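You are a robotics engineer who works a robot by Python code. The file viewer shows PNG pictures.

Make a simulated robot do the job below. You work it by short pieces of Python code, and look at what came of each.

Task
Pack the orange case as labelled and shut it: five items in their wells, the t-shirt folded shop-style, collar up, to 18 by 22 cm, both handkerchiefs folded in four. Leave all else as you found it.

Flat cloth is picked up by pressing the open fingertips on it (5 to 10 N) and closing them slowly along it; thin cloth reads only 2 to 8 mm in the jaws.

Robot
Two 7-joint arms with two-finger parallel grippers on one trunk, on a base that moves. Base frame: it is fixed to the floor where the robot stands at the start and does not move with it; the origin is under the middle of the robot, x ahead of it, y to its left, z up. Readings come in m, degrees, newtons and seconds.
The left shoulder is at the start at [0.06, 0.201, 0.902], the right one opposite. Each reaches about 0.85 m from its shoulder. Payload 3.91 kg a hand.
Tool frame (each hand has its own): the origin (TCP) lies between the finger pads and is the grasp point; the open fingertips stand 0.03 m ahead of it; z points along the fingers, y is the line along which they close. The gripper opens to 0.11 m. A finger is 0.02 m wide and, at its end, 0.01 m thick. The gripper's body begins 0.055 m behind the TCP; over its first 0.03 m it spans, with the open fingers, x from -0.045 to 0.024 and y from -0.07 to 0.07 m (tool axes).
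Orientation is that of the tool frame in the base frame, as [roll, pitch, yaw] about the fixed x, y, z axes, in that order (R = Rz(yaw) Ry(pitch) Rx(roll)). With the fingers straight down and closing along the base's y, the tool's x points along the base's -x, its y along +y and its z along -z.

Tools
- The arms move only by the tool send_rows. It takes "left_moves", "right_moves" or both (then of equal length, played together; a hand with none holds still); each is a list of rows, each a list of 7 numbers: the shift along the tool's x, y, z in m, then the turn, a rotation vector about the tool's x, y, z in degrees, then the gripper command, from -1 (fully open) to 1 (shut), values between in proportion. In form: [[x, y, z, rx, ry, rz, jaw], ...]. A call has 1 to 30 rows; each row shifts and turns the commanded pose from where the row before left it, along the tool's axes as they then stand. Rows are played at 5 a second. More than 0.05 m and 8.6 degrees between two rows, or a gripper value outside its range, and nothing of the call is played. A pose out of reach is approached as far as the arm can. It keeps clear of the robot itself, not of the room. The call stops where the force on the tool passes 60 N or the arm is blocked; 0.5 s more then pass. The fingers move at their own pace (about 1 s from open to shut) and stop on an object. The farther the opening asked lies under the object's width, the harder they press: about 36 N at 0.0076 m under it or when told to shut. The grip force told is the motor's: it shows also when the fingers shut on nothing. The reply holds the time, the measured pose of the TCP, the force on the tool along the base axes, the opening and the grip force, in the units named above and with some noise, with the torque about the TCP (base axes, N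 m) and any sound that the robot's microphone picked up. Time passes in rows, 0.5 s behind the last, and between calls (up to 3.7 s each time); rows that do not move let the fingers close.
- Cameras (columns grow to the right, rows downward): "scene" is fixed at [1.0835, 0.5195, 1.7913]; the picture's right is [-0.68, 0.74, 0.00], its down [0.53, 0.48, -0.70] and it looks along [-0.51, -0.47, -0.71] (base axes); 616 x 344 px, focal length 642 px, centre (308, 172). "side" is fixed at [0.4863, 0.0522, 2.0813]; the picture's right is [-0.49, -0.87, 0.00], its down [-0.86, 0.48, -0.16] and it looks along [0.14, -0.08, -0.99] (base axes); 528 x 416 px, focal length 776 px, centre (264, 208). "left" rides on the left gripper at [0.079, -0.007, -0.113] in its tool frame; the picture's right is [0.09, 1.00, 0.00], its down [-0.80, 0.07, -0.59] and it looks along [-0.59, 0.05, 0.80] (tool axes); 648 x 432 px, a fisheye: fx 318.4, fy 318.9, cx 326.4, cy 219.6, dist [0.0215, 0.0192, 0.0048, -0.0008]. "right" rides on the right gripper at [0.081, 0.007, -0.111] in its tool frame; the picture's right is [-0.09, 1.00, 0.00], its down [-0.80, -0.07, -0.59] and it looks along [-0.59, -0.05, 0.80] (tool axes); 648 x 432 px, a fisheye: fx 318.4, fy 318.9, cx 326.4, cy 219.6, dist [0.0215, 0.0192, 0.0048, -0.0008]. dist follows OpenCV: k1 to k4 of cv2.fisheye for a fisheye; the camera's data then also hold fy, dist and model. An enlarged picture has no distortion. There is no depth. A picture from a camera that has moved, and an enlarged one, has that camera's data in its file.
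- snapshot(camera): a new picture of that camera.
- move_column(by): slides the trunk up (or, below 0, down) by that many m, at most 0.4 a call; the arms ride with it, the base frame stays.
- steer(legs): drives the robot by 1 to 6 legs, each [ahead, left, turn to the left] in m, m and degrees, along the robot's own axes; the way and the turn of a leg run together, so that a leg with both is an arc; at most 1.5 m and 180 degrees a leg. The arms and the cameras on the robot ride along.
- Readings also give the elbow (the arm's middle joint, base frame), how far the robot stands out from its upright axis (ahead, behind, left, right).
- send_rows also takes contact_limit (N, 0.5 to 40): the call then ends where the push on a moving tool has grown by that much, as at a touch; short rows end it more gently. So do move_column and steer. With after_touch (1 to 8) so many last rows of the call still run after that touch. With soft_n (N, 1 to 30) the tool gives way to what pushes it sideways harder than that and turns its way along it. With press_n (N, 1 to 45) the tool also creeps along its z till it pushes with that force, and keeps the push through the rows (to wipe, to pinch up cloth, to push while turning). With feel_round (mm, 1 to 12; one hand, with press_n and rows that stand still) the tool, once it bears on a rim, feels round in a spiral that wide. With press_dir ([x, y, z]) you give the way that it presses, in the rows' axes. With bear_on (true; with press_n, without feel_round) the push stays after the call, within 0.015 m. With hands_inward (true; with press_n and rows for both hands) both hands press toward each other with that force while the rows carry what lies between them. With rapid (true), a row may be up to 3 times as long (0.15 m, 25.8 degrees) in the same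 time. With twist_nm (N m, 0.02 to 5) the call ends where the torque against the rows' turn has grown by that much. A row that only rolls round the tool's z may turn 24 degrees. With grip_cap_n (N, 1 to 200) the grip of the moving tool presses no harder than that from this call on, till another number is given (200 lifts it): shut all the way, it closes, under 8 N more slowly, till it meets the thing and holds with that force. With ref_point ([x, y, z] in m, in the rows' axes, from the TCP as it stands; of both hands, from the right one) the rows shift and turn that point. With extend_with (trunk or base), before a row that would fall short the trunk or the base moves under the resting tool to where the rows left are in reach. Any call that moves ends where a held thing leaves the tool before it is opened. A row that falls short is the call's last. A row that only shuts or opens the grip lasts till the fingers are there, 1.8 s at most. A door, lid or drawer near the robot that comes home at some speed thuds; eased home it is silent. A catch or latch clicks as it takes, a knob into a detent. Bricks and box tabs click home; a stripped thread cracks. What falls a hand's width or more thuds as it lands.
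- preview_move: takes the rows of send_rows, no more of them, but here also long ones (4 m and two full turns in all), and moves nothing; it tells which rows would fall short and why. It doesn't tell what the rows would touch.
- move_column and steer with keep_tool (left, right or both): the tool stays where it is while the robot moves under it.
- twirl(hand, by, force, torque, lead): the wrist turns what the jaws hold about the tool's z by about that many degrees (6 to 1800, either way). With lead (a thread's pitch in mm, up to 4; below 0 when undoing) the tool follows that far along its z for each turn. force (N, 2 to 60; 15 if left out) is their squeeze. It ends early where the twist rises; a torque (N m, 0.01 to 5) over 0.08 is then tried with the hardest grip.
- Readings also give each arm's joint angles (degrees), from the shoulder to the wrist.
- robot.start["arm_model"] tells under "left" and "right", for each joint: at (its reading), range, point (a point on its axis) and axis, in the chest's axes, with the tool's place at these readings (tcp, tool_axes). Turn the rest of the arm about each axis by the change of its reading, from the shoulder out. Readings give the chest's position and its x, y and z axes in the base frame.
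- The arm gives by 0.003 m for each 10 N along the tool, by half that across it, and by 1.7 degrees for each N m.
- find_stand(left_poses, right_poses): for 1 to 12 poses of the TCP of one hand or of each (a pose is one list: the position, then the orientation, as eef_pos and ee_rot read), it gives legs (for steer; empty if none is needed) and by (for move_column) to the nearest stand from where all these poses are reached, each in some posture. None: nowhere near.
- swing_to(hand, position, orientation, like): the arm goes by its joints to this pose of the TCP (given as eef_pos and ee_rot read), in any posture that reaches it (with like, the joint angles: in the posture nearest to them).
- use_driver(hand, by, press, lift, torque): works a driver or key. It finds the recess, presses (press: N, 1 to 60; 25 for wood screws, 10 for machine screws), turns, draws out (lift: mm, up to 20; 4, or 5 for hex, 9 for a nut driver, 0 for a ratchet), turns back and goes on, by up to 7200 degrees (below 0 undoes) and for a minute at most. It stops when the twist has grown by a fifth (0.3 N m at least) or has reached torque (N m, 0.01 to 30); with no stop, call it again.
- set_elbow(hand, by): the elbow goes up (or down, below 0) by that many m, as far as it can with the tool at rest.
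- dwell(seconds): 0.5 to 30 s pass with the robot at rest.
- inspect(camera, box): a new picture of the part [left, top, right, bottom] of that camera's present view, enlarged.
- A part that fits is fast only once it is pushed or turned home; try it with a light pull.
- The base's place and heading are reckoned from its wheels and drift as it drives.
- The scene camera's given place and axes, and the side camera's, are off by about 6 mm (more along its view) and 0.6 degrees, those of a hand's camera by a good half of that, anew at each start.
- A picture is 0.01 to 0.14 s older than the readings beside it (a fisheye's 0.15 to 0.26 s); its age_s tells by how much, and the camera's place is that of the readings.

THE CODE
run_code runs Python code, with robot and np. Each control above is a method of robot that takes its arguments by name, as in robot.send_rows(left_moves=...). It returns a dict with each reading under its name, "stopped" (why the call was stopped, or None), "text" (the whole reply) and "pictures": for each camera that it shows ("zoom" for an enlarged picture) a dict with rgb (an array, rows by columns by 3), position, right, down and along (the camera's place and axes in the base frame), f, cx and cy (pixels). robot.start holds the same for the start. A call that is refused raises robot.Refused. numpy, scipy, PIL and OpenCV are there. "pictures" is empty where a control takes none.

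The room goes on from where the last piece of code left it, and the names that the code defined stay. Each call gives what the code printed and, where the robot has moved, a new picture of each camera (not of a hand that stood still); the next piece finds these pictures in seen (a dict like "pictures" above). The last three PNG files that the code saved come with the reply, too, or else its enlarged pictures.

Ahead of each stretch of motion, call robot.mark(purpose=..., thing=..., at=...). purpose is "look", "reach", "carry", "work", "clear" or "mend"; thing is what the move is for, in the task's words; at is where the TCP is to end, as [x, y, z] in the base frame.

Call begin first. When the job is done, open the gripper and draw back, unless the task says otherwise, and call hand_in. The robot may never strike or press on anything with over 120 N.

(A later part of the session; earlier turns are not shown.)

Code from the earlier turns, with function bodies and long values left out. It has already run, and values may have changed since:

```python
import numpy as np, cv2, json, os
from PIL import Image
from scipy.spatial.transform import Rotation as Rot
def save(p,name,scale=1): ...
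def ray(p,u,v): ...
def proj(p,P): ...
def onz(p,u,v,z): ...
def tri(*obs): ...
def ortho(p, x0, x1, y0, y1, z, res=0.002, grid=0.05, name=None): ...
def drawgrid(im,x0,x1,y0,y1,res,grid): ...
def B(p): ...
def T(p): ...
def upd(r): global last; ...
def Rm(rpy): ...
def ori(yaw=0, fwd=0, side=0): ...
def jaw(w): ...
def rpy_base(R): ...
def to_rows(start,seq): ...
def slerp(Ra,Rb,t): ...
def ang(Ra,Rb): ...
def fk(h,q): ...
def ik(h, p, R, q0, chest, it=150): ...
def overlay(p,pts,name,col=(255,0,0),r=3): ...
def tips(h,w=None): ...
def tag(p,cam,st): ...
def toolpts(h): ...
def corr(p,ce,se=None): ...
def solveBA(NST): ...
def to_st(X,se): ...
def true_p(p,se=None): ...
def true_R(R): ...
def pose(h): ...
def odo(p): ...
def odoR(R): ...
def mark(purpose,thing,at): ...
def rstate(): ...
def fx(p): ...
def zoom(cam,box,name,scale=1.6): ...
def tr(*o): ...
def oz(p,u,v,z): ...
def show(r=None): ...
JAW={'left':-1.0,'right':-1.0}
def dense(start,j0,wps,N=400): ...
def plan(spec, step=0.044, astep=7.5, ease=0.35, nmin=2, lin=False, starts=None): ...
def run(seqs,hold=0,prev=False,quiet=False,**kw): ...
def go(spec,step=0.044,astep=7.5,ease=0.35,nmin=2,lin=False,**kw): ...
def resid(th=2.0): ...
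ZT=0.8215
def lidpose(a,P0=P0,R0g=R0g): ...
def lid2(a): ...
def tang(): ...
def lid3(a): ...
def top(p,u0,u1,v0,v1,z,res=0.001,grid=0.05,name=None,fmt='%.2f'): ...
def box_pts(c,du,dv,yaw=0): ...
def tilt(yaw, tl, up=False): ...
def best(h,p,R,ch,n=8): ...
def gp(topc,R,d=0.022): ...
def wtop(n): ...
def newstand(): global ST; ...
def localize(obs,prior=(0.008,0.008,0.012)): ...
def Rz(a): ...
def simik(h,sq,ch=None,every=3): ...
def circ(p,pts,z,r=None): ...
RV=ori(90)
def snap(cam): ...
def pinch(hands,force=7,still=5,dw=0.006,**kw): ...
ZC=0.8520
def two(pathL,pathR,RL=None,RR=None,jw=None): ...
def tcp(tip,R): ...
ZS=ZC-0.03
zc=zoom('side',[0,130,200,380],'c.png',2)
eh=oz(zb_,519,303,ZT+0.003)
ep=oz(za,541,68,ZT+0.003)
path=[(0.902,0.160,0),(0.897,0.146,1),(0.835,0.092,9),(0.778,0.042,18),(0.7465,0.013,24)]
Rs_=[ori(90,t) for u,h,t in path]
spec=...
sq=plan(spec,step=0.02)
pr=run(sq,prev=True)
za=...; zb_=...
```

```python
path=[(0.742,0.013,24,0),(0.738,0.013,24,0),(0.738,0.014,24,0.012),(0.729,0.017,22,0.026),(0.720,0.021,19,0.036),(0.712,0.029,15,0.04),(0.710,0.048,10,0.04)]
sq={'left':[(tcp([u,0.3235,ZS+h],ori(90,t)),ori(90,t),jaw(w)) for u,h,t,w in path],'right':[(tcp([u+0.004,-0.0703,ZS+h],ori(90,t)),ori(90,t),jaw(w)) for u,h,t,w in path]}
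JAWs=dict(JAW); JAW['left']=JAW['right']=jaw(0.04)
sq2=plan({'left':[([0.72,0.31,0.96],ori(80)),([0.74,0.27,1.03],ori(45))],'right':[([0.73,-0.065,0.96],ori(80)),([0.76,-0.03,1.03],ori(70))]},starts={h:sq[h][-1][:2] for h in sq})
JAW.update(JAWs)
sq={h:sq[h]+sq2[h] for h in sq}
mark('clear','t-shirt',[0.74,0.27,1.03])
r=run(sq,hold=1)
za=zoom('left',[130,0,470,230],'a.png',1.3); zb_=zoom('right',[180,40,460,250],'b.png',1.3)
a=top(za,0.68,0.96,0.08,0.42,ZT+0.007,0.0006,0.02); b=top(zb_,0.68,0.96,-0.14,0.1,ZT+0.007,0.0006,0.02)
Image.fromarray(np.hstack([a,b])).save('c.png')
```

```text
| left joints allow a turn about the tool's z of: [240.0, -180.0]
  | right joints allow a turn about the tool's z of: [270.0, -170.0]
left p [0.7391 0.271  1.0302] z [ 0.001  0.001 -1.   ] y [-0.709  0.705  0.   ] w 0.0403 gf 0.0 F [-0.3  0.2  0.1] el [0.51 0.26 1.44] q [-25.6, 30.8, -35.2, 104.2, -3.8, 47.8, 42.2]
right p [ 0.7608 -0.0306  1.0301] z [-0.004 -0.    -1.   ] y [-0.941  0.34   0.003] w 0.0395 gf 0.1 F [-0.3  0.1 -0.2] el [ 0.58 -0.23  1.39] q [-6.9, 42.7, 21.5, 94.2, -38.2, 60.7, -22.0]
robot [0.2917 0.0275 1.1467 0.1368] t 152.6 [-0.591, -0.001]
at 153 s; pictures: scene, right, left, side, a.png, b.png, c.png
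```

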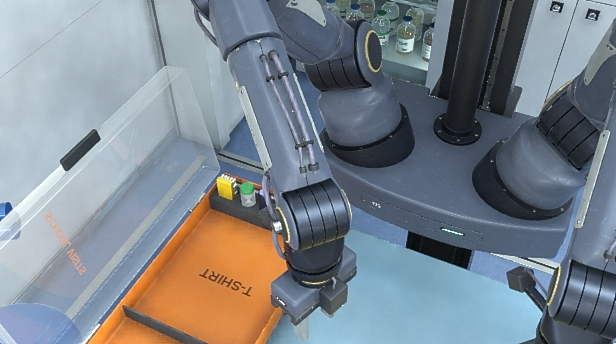

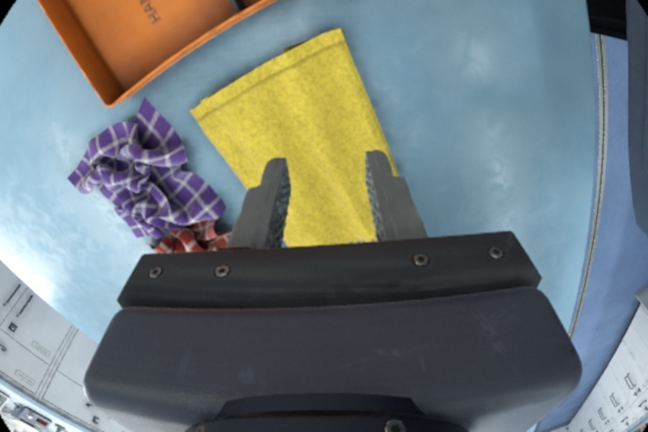

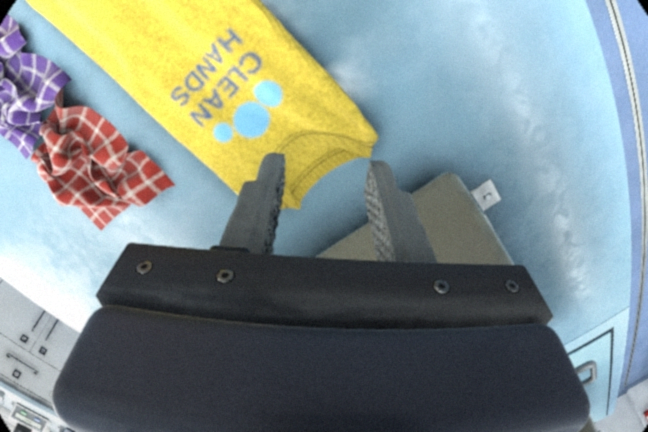

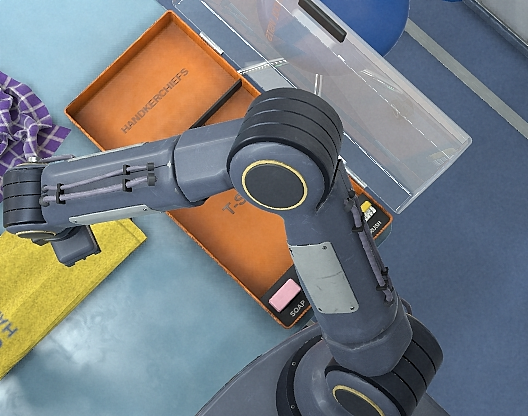

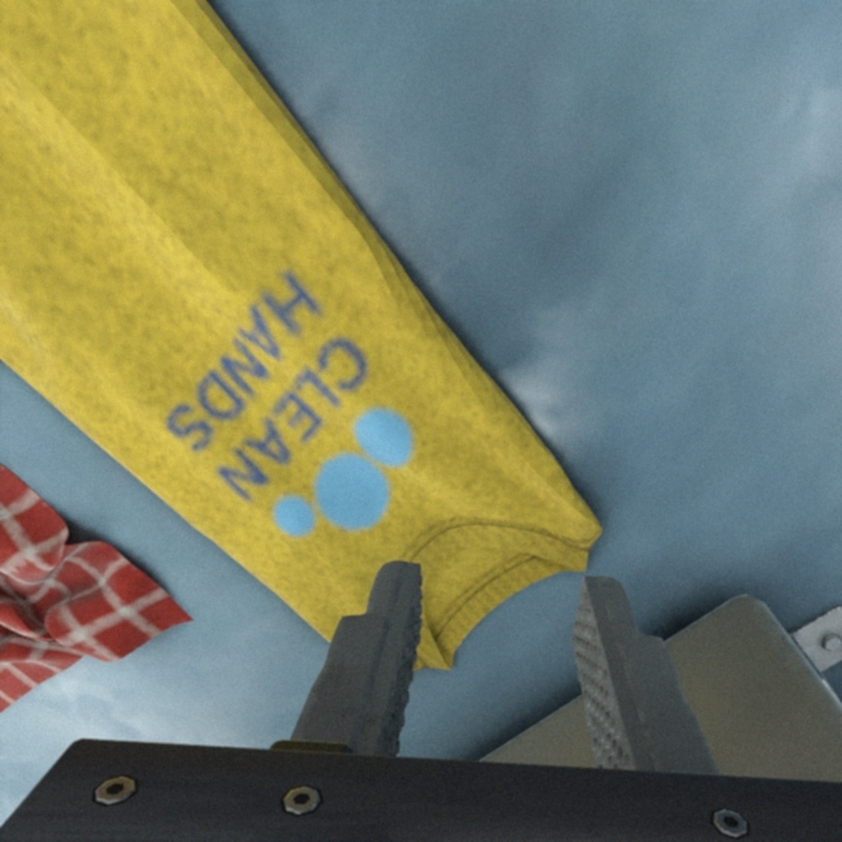

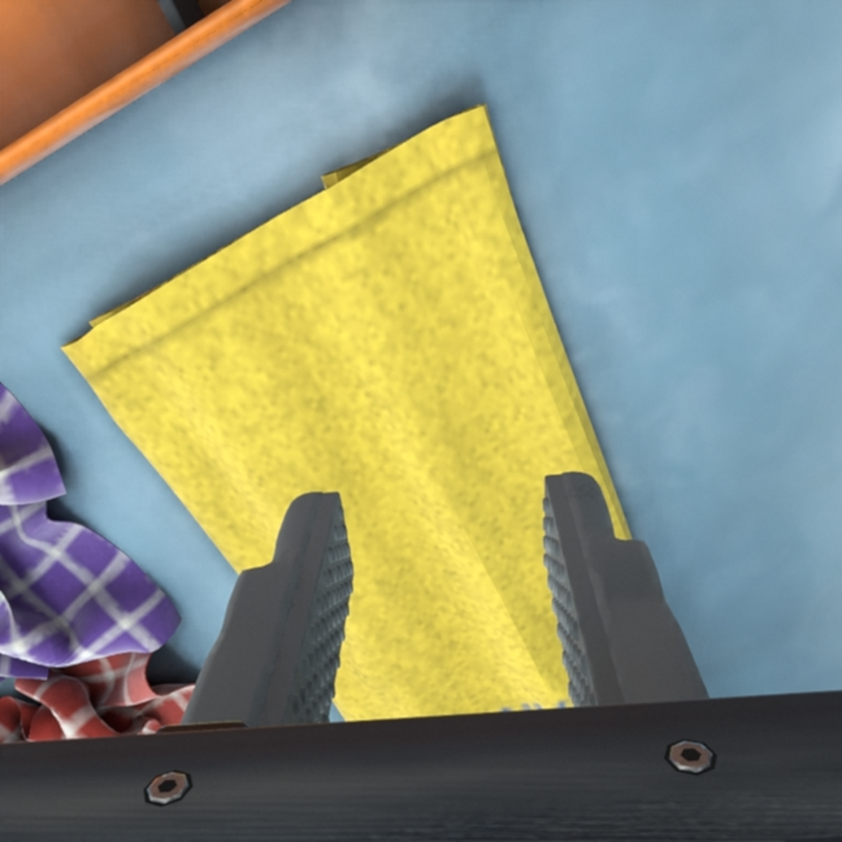

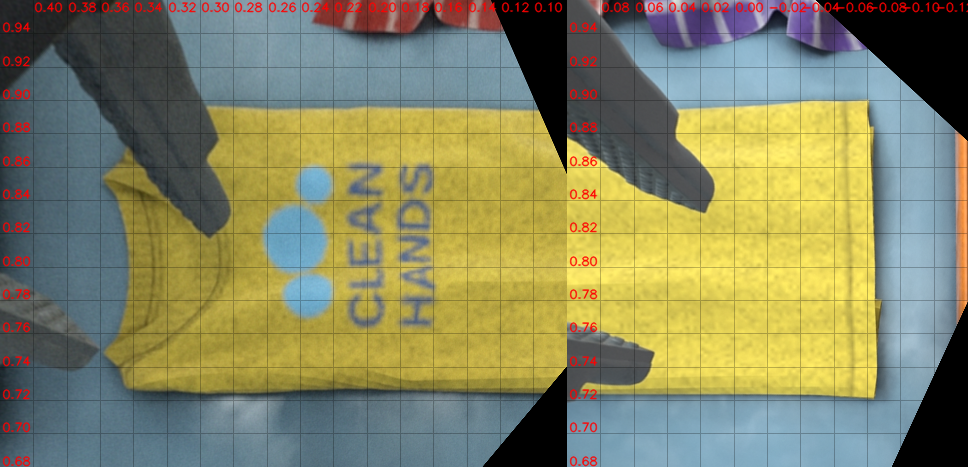

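```python
VM=0.140
tipL=np.array([0.740,VM,ZS+0.003]); tipR=np.array([0.879,VM,ZS+0.003]); RL_=ori(0,25); RR_=ori(0,5)
def lowtip(R): return 0.01*abs(R[2,0])
hl=tcp(tipL+[0,0,lowtip(RL_)+0.016],RL_); hr=tcp(tipR+[0,0,lowtip(RR_)+0.016],RR_)
spec={'left':[([0.70,0.21,0.99],ori(15,18),jaw(0.055)),(hl+[-0.01,0.005,0.045],RL_,jaw(0.062)),(hl,RL_,jaw(0.062))],
      'right':[([0.83,0.03,1.0],ori(30,3),jaw(0.055)),(hr+[0,-0.01,0.045],RR_,jaw(0.062)),(hr,RR_,jaw(0.062))]}
sqA=plan(spec)
mid0=(tipL+tipR)/2; half=(tipR-tipL)/2*1.03
def pair(c,yaw,fw=0):
    Q=Rot.from_euler('y',-fw,degrees=True).as_matrix()
    a=Q@Rz(yaw)@RL_; b=Q@Rz(yaw)@RR_; d=Rz(yaw)@half
    return (tcp(np.array(c)-d+[0,0,lowtip(RL_)],a),a,1.0),(tcp(np.array(c)+d+[0,0,lowtip(RR_)],b),b,1.0)
way=[(mid0,0,0),(mid0+[-0.005,0,0.12],0,0),([0.79,0.12,1.08],-5,0),([0.77,-0.05,1.10],-50,0),([0.765,-0.254,1.095],-90,0),([0.765,-0.254,1.03],-90,0),([0.575,-0.254,0.848],-90,8)]
P=[pair(*w) for w in way]
sqB=plan({'left':[x[0] for x in P],'right':[x[1] for x in P]},starts={h:sqA[h][-1][:2] for h in sqA})
full={h:sqA[h]+sqB[h] for h in sqA}
simik('left',full['left'],every=4); simik('right',full['right'],every=4)
pr=run(full,prev=True)
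```

```text
0 [0.73 0.27 1.03] [-27.  30. -35. 107.  -5.  45.  41.] 0.0 0.0 [0.5  0.26 1.45]
4 [0.7  0.22 1.  ] [-35.  28. -35. 125. -17.  19.  38.] 0.0 0.0 [0.48 0.25 1.46]
8 [0.71 0.16 0.94] [-46.  48. -39. 127. -20.  -4.  41.] 0.0 0.0 [0.52 0.14 1.42]
12 [0.72 0.14 0.86] [-43.  66. -37. 122. -16. -17.  41.] 0.0 0.0 [0.58 0.08 1.35]
16 [0.71 0.14 1.04] [-56.  31. -42. 125. -23.  15.  37.] 0.0 0.0 [0.44 0.19 1.47]
20 [0.71 0.1  1.12] [-55.  16. -31. 118. -20.  33.  16.] 0.0 0.0 [0.4  0.27 1.48]
24 [0.72 0.01 1.13] [-42.  23. -12. 108.  -6.  36. -17.] 0.0 0.0 [0.45 0.25 1.47]
28 [ 0.75 -0.12  1.13] [-39.  44.   1.  81.  -2.  48. -36.] 0.0 0.0 [0.53 0.18 1.43]
32 [ 0.76 -0.17  1.04] [-34.  59.   7.  73.  -3.  45. -51.] 0.0 0.0 [0.59 0.14 1.37]
36 [ 0.65 -0.17  0.91] [-44.  65.   1.  99.  -5.  10. -43.] 0.0 0.0 [0.57 0.08 1.36]
39 [ 0.57 -0.17  0.88] [-57.  68.  -3. 109.  -0.  -6. -37.] 0.0 0.0 [0.52 0.03 1.35]
0 [ 0.77 -0.03  1.03] [ -8.  44.  20.  92. -37.  60. -19.] 0.0 0.0 [ 0.58 -0.23  1.39]
4 [0.82 0.02 1.01] [-17.  53.  10.  79. -32.  59.   7.] 0.0 0.0 [ 0.61 -0.17  1.37]
8 [0.87 0.11 0.94] [-27.  74.   2.  54. -25.  60.  34.] 0.0 0.0 [ 0.64 -0.07  1.29]
12 [0.88 0.14 0.86] [-28.  87.  -1.  44. -23.  57.  41.] 0.0 0.0 [ 0.65 -0.03  1.22]
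16 [0.87 0.14 1.04] [-33.  69.  -1.  47. -20.  72.  41.] 0.0 0.0 [ 0.62 -0.05  1.32]
20 [0.85 0.06 1.12] [-35.  53.  -9.  60. -15.  75.  54.] 0.0 0.0 [ 0.57 -0.1   1.39]
24 [ 0.81 -0.1   1.13] [-31.  36. -21.  80. -13.  68.  68.] 0.0 0.0 [ 0.52 -0.17  1.44]
28 [ 0.78 -0.27  1.13] [-22.  26. -34.  88. -12.  66.  71.] 0.0 0.0 [ 0.49 -0.23  1.45]
32 [ 0.76 -0.32  1.04] [-15.  32. -38.  95.  -6.  51.  76.] 0.0 0.0 [ 0.52 -0.23  1.43]
36 [ 0.65 -0.32  0.91] [ -4.  35. -36. 123.  -2.  11.  68.] 0.0 0.0 [ 0.54 -0.26  1.41]
39 [ 0.57 -0.32  0.88] [ 11.  36. -30. 137.  -5.  -9.  61.] 0.0 0.0 [ 0.54 -0.3   1.39]
40 rows; every row is in reach
at 153 s; pictures: scene, side
```

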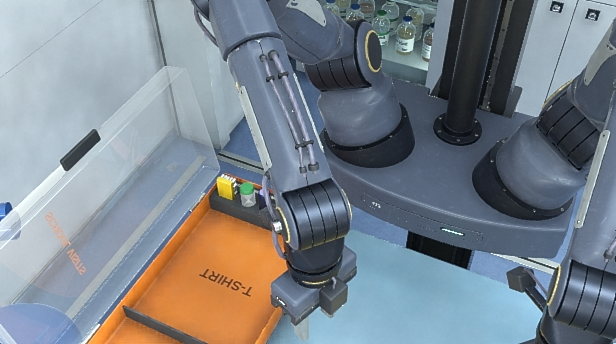

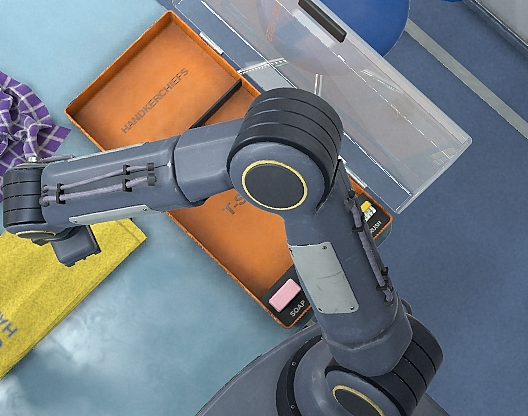

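```python
tipL=np.array([0.746,VM,ZS+0.003]); tipR=np.array([0.879,VM,ZS+0.003])
hl=tcp(tipL+[0,0,lowtip(RL_)],RL_)-0.014*RL_[:,2]; hr=tcp(tipR+[0,0,lowtip(RR_)],RR_)-0.013*RR_[:,2]
spec={'left':[([0.70,0.21,0.99],ori(15,18),jaw(0.055)),(hl+[-0.012,0.005,0.045],RL_,jaw(0.062)),(hl,RL_,jaw(0.062))],
      'right':[([0.83,0.03,1.0],ori(30,3),jaw(0.055)),(hr+[0,-0.01,0.045],RR_,jaw(0.062)),(hr,RR_,jaw(0.062))]}
mark('reach','t-shirt',hl)
r=go(spec,hold=1)
za=zoom('left',[30,0,620,250],'a.png',1.3); zb_=zoom('right',[30,0,620,250],'b.png',1.3)
```

```text
| left joints allow a turn about the tool's z of: [100.0, -290.0]
  | right joints allow a turn about the tool's z of: [140.0, -220.0]
left p [0.7269 0.1391 0.8692] z [ 0.427 -0.006 -0.904] y [ 0.003  1.    -0.005] w 0.0623 gf 0.1 F [-0.9  0.1  0.3] el [0.57 0.08 1.36] q [-43.4, 64.5, -37.0, 122.2, -15.3, -16.8, 40.2]
right p [0.8766 0.1399 0.8686] z [ 0.089  0.001 -0.996] y [0.008 1.    0.002] w 0.0616 gf 0.1 F [-0.1  0.1  0.3] el [ 0.65 -0.04  1.22] q [-26.2, 85.2, 4.4, 45.5, -29.6, 57.4, 44.3]
robot [0.2919 0.0276 1.1463 0.1423] t 155.5 [-0.591, -0.001]
at 156 s; pictures: scene, right, left, side, a.png, b.png
```

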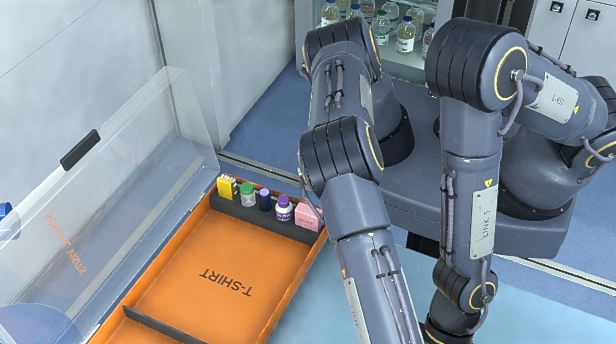

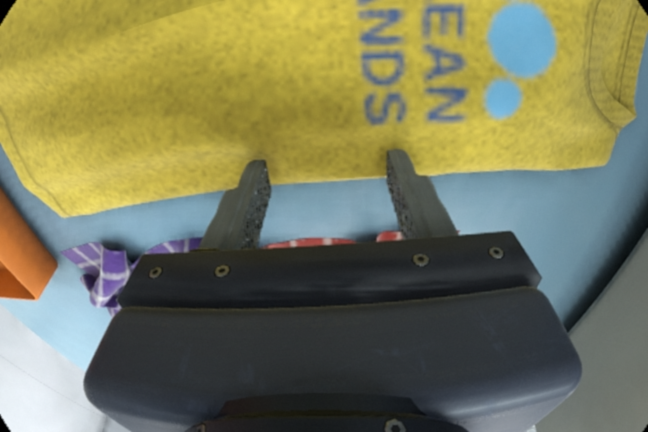

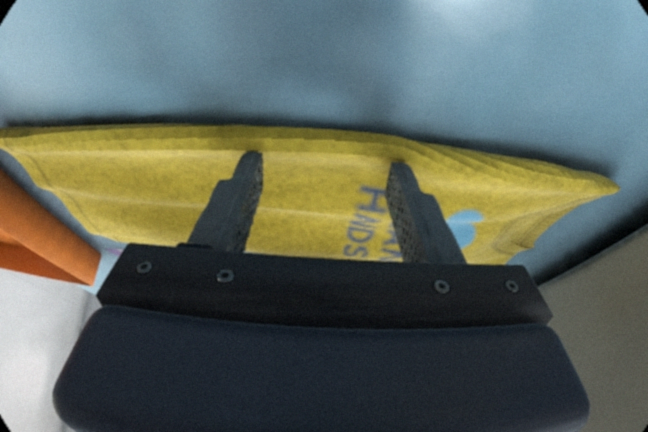

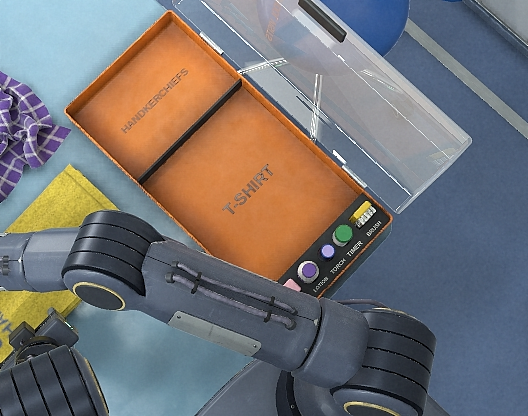

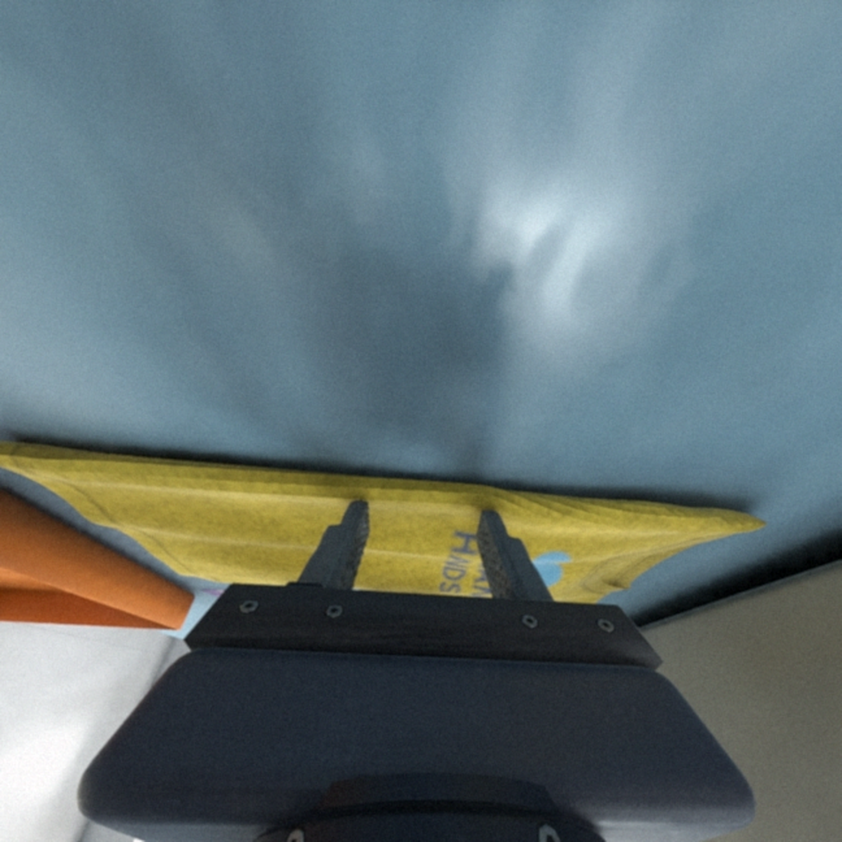

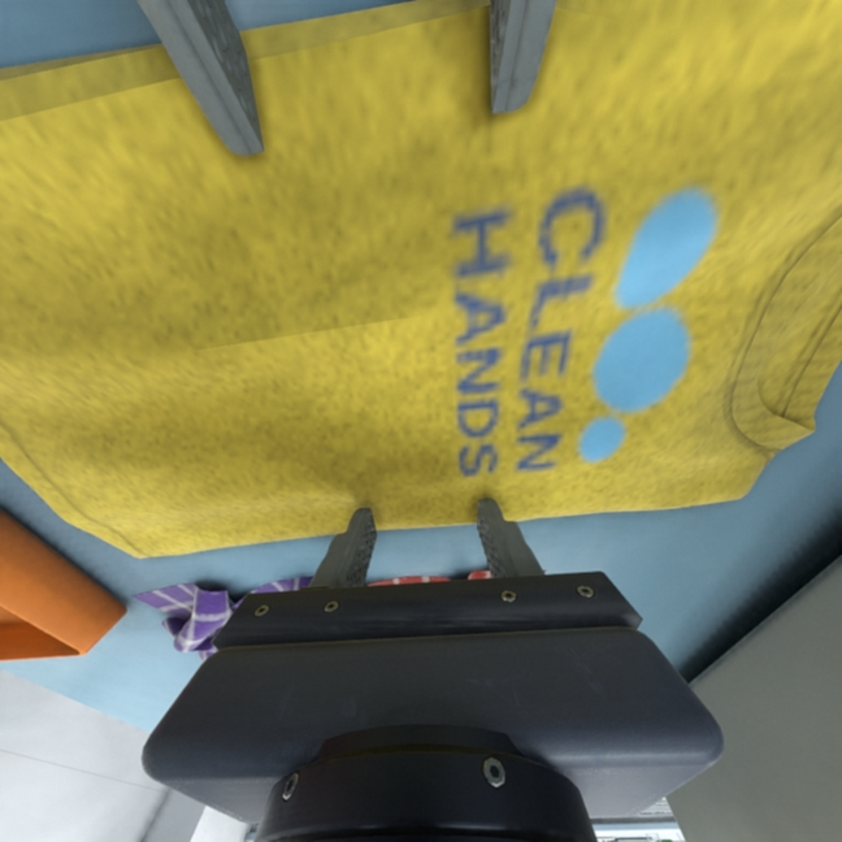

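```python
mark('work','t-shirt',hl)
r=pinch(['left','right'],force=8,still=6,dw=0.011)
za=zoom('left',[200,70,450,250],'a.png',1.3); zb_=zoom('right',[30,0,620,250],'b.png',1.4)
```

```text
| left joints allow a turn about the tool's z of: [90.0, -290.0]
  | right joints allow a turn about the tool's z of: [140.0, -220.0]
left p [0.7357 0.1389 0.8541] z [ 0.426 -0.004 -0.905] y [ 0.002  1.    -0.003] w 0.0059 gf 16.0 F [-2.1  0.4 10.9] el [0.58 0.08 1.34] q [-41.2, 67.2, -36.1, 119.3, -15.2, -17.1, 40.1]
right p [0.8794 0.1402 0.8544] z [ 0.091  0.005 -0.996] y [0.006 1.    0.005] w 0.007 gf 18.5 F [-0.8  0.1  8.7] el [ 0.65 -0.04  1.21] q [-25.7, 87.5, 4.2, 43.3, -29.4, 57.0, 43.6]
robot [0.2909 0.0274 1.1464 0.1368] t 164.6 [-0.591, -0.001]
at 165 s; pictures: scene, right, left, side, a.png, b.png
```

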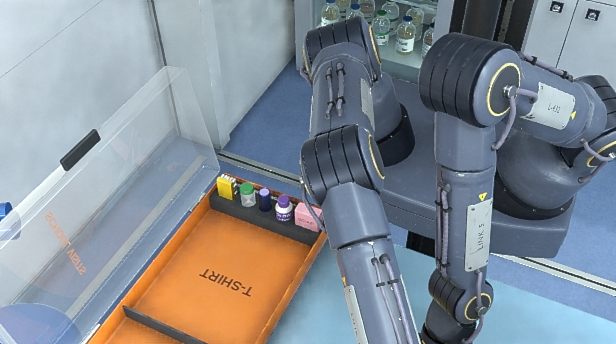

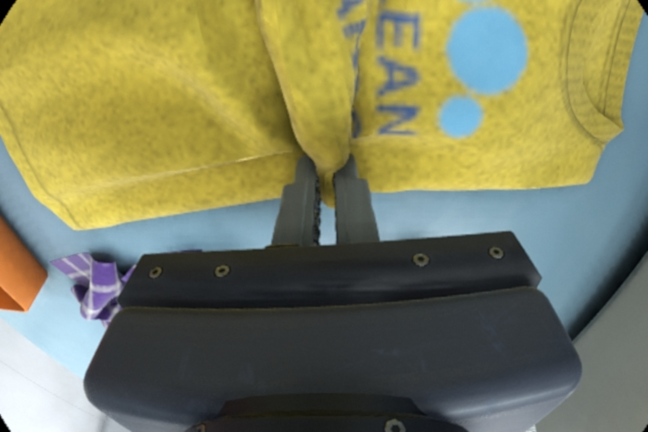

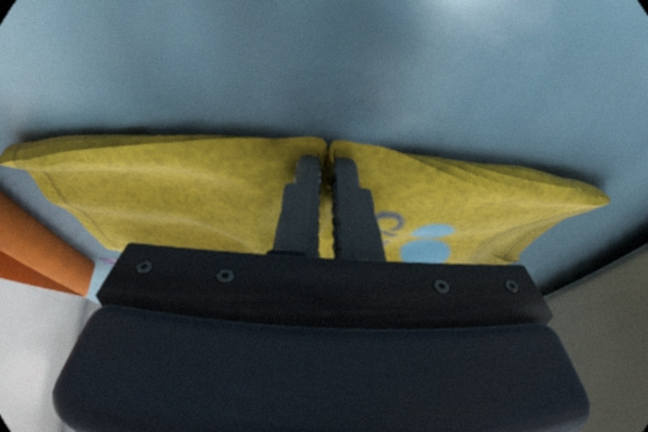

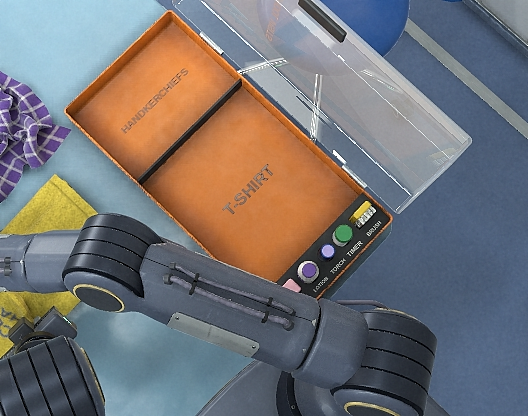

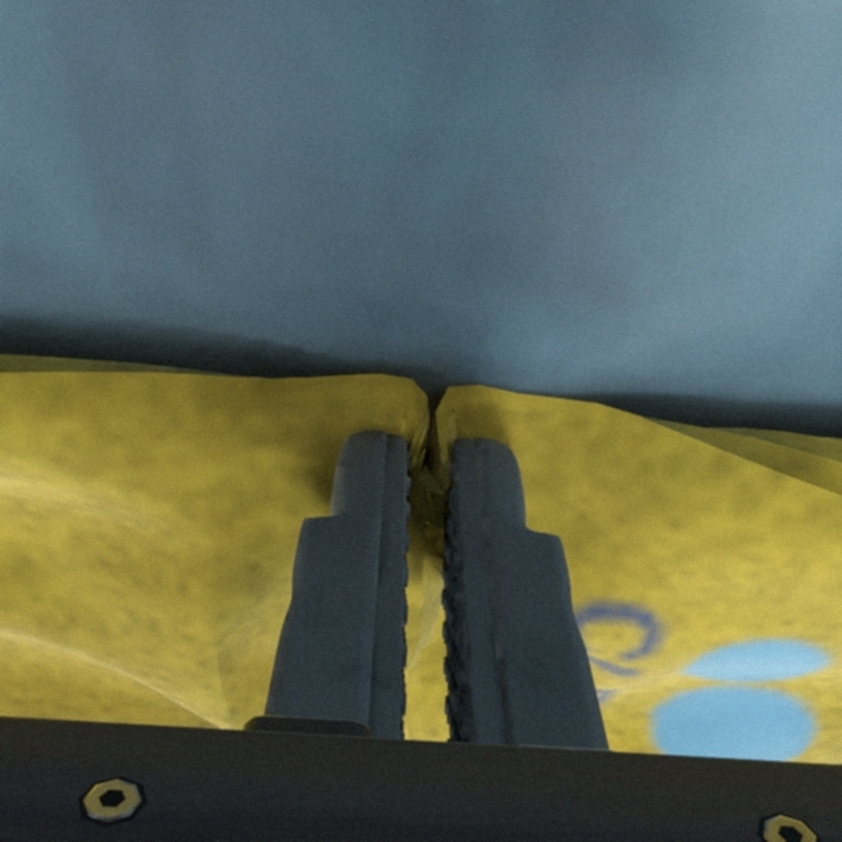

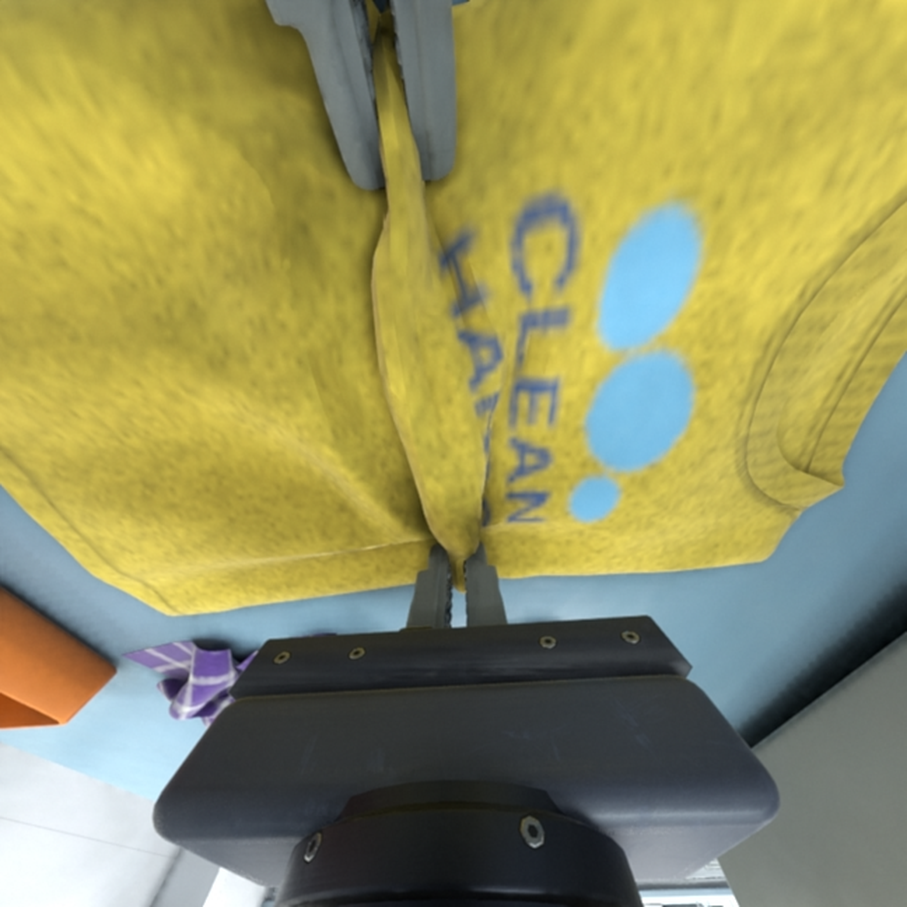

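```python
PL0,RL0_=pose('left'); PR0,RR0_=pose('right')
tl=PL0+0.03*RL0_[:,2]; tr_=PR0+0.03*RR0_[:,2]; mid0=(tl+tr_)/2; mid0[2]=ZS+0.003
def pair(c,yaw,fw=0,spread=0.002):
    Q=Rot.from_euler('y',-fw,degrees=True).as_matrix(); out=[]
    for t,R_,s in ((tl,RL0_,-1),(tr_,RR0_,1)):
        a=Q@Rz(yaw)@R_; out.append((tcp(np.array(c)+Rz(yaw)@(t-mid0+[s*spread,0,0]),a),a,1.0))
    return out
def pairplan(way,**kw):
    P=[pair(*w) for w in way]; return plan({'left':[x[0] for x in P],'right':[x[1] for x in P]},**kw)
sq=pairplan([(mid0+[0,0,0.012],0,0,0),(mid0+[-0.002,0,0.08],0),(mid0+[-0.008,0,0.17],0),([0.80,0.135,1.075],0)],step=0.025)
sq={h:[(pose(h)[0]+[0,0,0.001],pose(h)[1],1.0)]*3+sq[h] for h in sq}
mark('work','t-shirt',sq['left'][-1][0])
r=run(sq,hold=2)
za=zoom('left',[220,0,440,200],'a.png',1.3); zb_=zoom('right',[130,0,520,200],'b.png',1.4)
```

```text
| left joints allow a turn about the tool's z of: [230.0, -210.0]
  | right joints allow a turn about the tool's z of: [140.0, -220.0]
left p [0.7182 0.1345 1.1002] z [ 0.421 -0.006 -0.907] y [ 0.003  1.    -0.005] w 0.0053 gf 35.7 F [-0.7  0.1 -0.1] el [0.4  0.23 1.48] q [-65.2, 22.2, -46.5, 119.7, -22.0, 29.5, 36.3]
right p [0.865  0.1363 1.1004] z [ 0.089  0.001 -0.996] y [0.008 1.    0.002] w 0.007 gf 18.0 F [-0.2  0.1 -0.5] el [ 0.61 -0.07  1.34] q [-32.8, 65.3, 5.7, 43.1, -24.8, 80.4, 41.2]
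robot [0.2916 0.0278 1.1463 0.1368] t 168.7 [-0.591, -0.001]
at 170 s; pictures: scene, right, left, side, a.png, b.png
```

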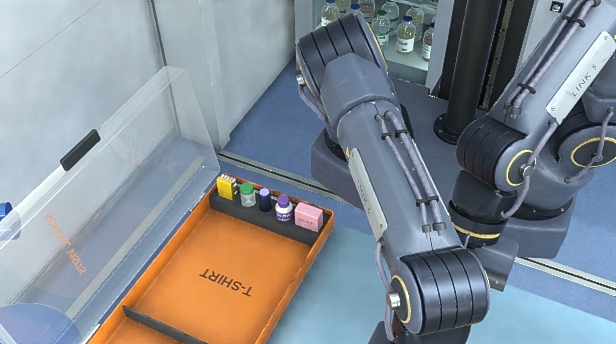

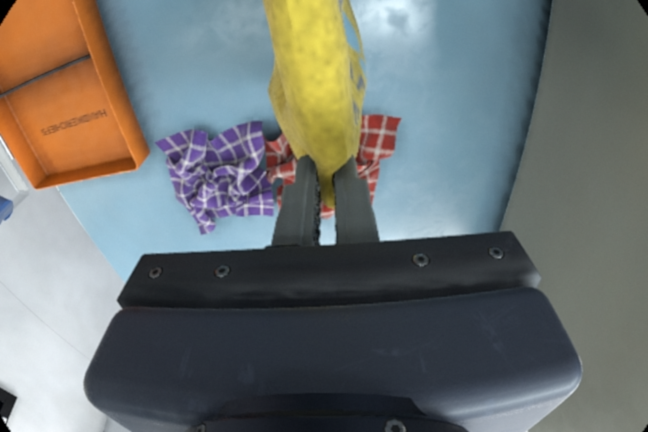

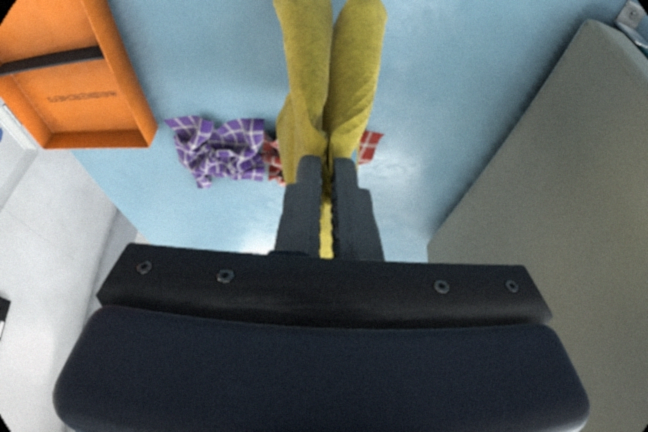

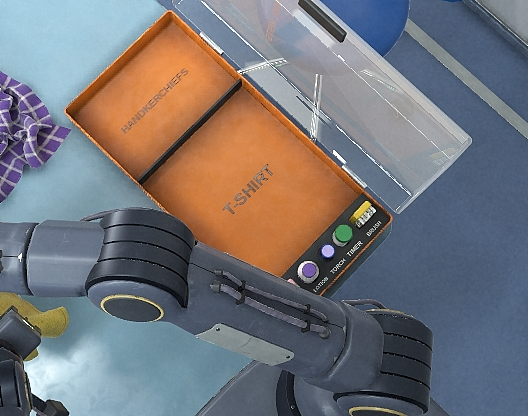

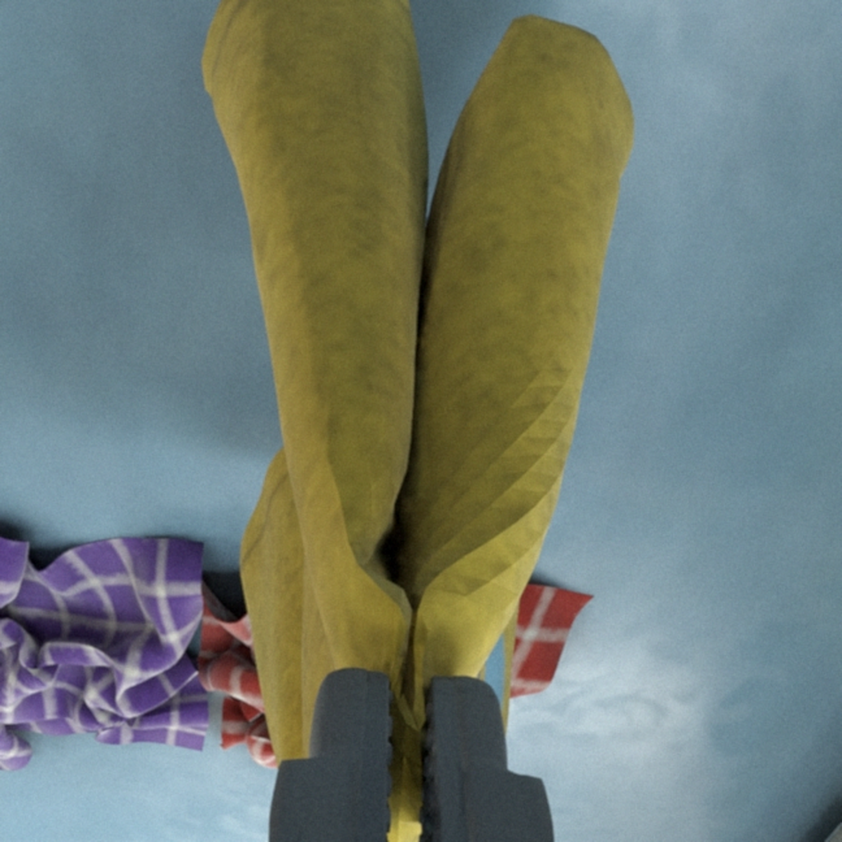

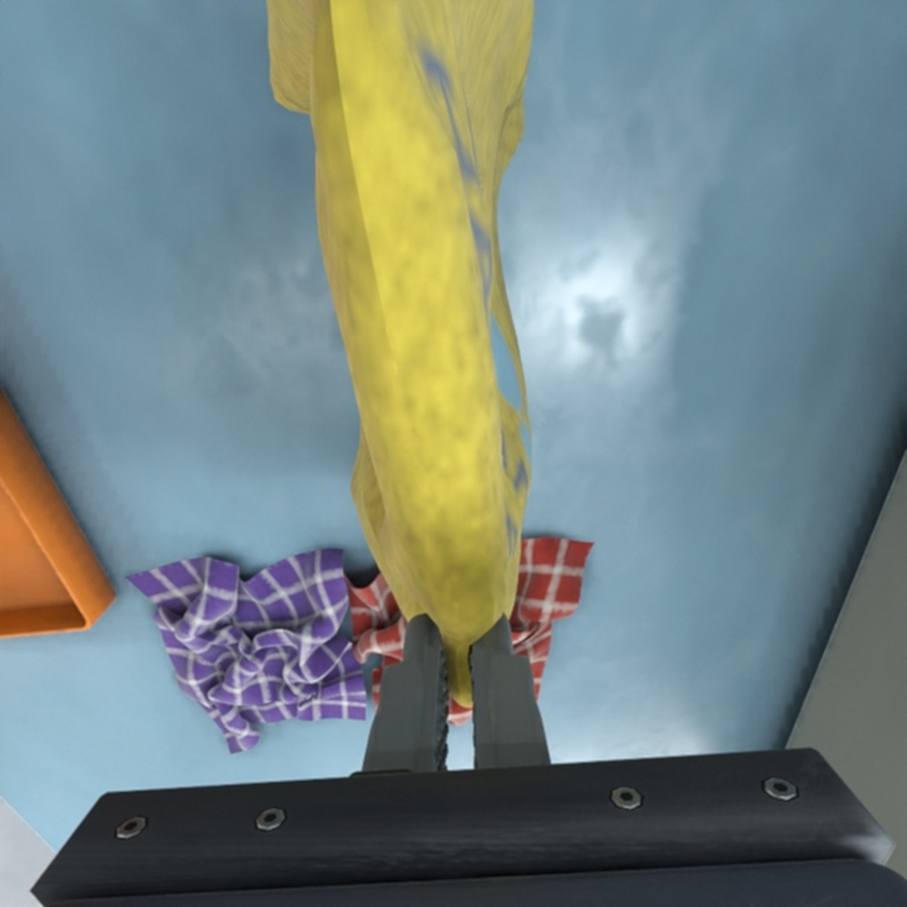

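```python
sq=pairplan([([0.785,0.08,1.095],-15),([0.755,-0.08,1.10],-58),([0.74,-0.252,1.10],-90)],step=0.03,astep=5)
pr=run(sq,prev=True)
if 'every row' in pr['text']:
    mark('carry','t-shirt',[0.575,-0.17,0.875])
    r=run(sq,hold=3)
    za=zoom('left',[200,0,450,170],'a.png',1.3); zb_=zoom('right',[130,0,520,200],'b.png',1.3); zc=zoom('scene',[110,150,340,344],'c.png',1.7)
```

```text
20 rows; every row is in reach
  | left joints allow a turn about the tool's z of: [150.0, -250.0]
  | right joints allow a turn about the tool's z of: [90.0, -270.0]
left p [ 0.7402 -0.1699  1.1295] z [ 0.    -0.423 -0.906] y [ 1.     0.001 -0.   ] w 0.0046 gf 35.5 F [ 0.2 -0.6  0.1] el [0.55 0.15 1.41] q [-39.4, 50.0, 4.7, 72.1, 0.1, 54.5, -47.8]
right p [ 0.7419 -0.3194  1.1297] z [ 0.007 -0.096 -0.995] y [1.    0.002 0.007] w 0.0066 gf 17.5 F [-0.2  0.4 -0.9] el [ 0.45 -0.27  1.46] q [-9.2, 17.7, -21.6, 92.8, -20.3, 66.4, 86.3]
robot [0.2916 0.0261 1.1469 0.1368] t 174.9 [-0.591, -0.001]
at 176 s; pictures: scene, right, left, side, a.png, b.png, c.png
```

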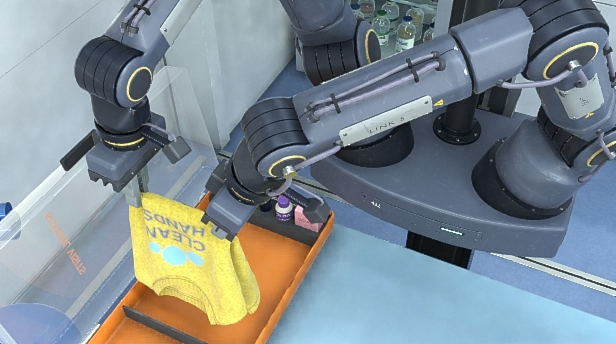

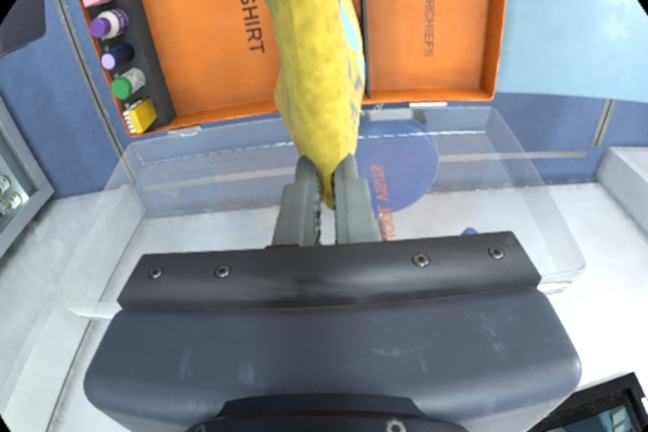

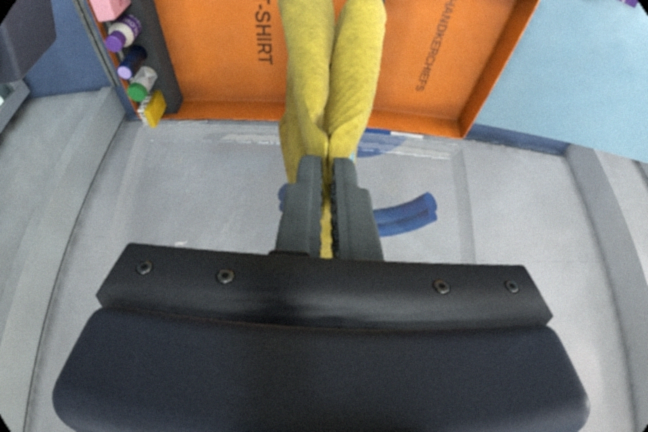

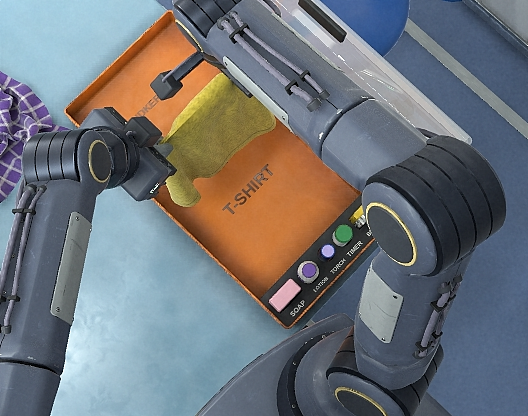

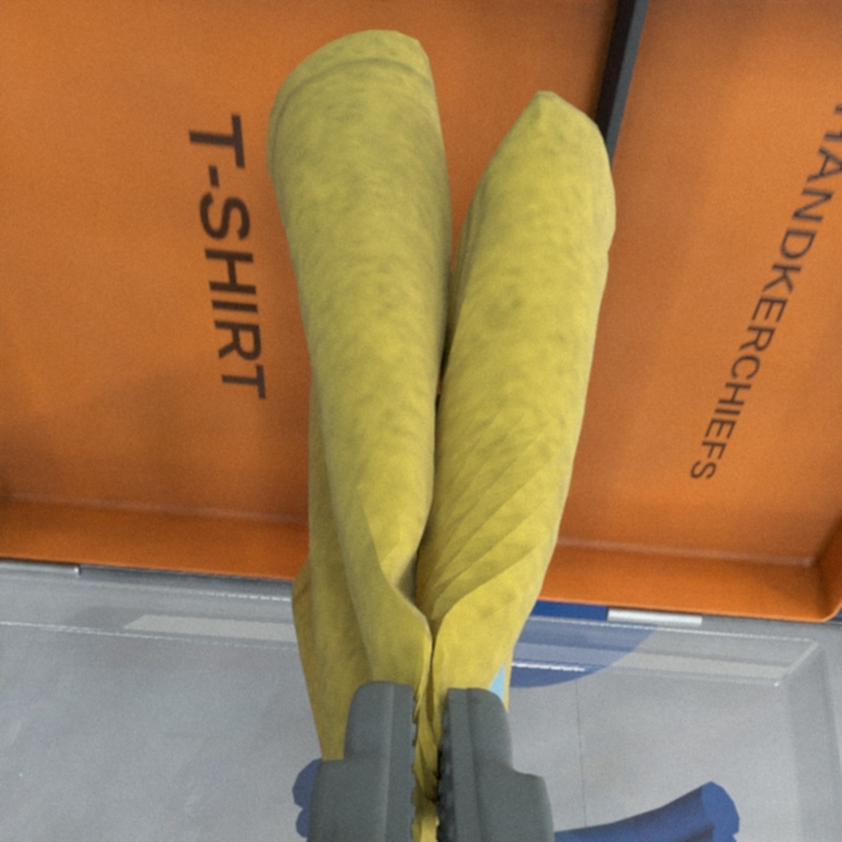

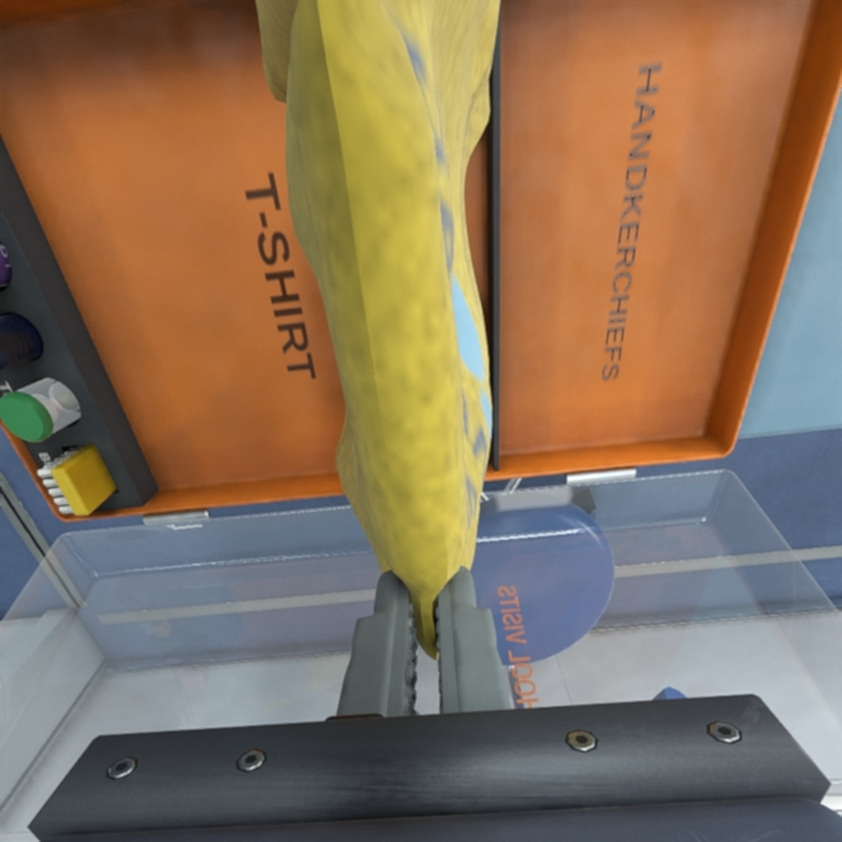

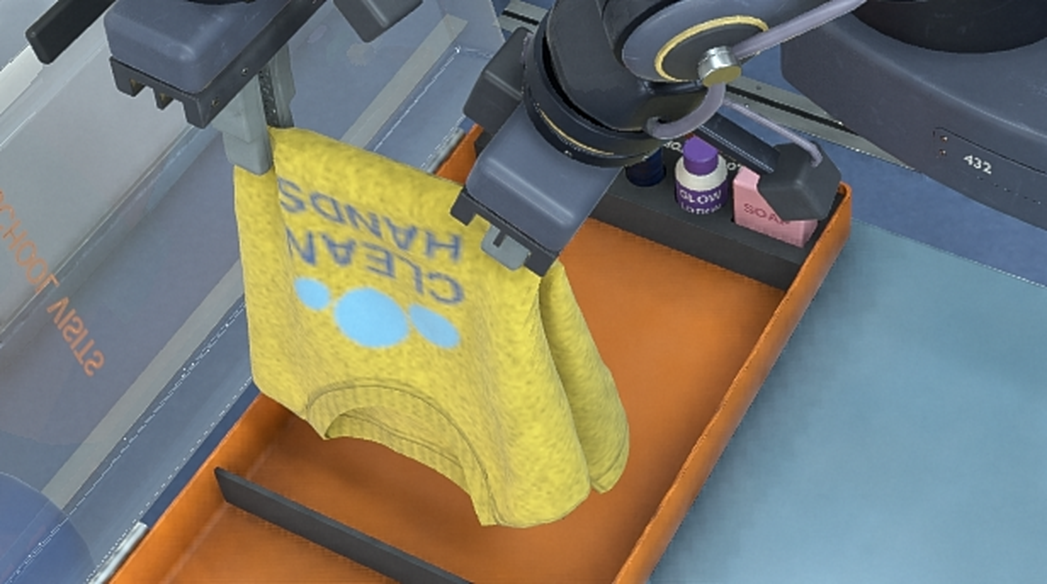

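```python
for n,px,z in [('hem left',(380,30),0.905),('hem near',(268,130),0.905),('hem far',(445,150),0.905),('collar left',(543,92),0.925),('collar far',(615,200),0.925)]: print(n,oz(za,*px,z))
zd=zoom('side',[150,60,300,220],'a.png',1.8)
print('collar left corner',tr((za,543,92),(zc,590,497)), 'hem left',tr((za,385,30),(zc,612,487)))
for z in (0.905,0.925): print(z,'collar tips',oz(zc,482,524,z),oz(zc,326,438,z),'right corner',oz(zc,258,388,z+0.015))
print('divider',oz(zb_,495,468,0.862),oz(zb_,497,40,0.862),'left wall',oz(zc,800,285,0.870),oz(zc,640,555,0.870))
```

```text
hem left [ 0.7192 -0.1496  0.905 ]
hem near [ 0.6885 -0.1736  0.905 ]
hem far [ 0.7384 -0.1738  0.905 ]
collar left [ 0.7615 -0.1513  0.925 ]
collar far [ 0.7857 -0.1728  0.925 ]
collar left corner (array([ 0.7596, -0.1446,  0.9434]), [0.2, 0.2]) hem left (array([ 0.7197, -0.1573,  0.8853]), [1.4, 1.4])
0.905 collar tips [ 0.7782 -0.2021  0.905 ] [ 0.7687 -0.3066  0.905 ] right corner [ 0.7648 -0.3506  0.92  ]
0.925 collar tips [ 0.7874 -0.1935  0.925 ] [ 0.7782 -0.2957  0.925 ] right corner [ 0.7746 -0.3385  0.94  ]
divider [ 0.7918 -0.3733  0.862 ] [ 0.7922 -0.173   0.862 ] left wall [ 0.5412 -0.13    0.87  ] [ 0.7421 -0.1305  0.87  ]
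at 176 s; pictures: a.png
```

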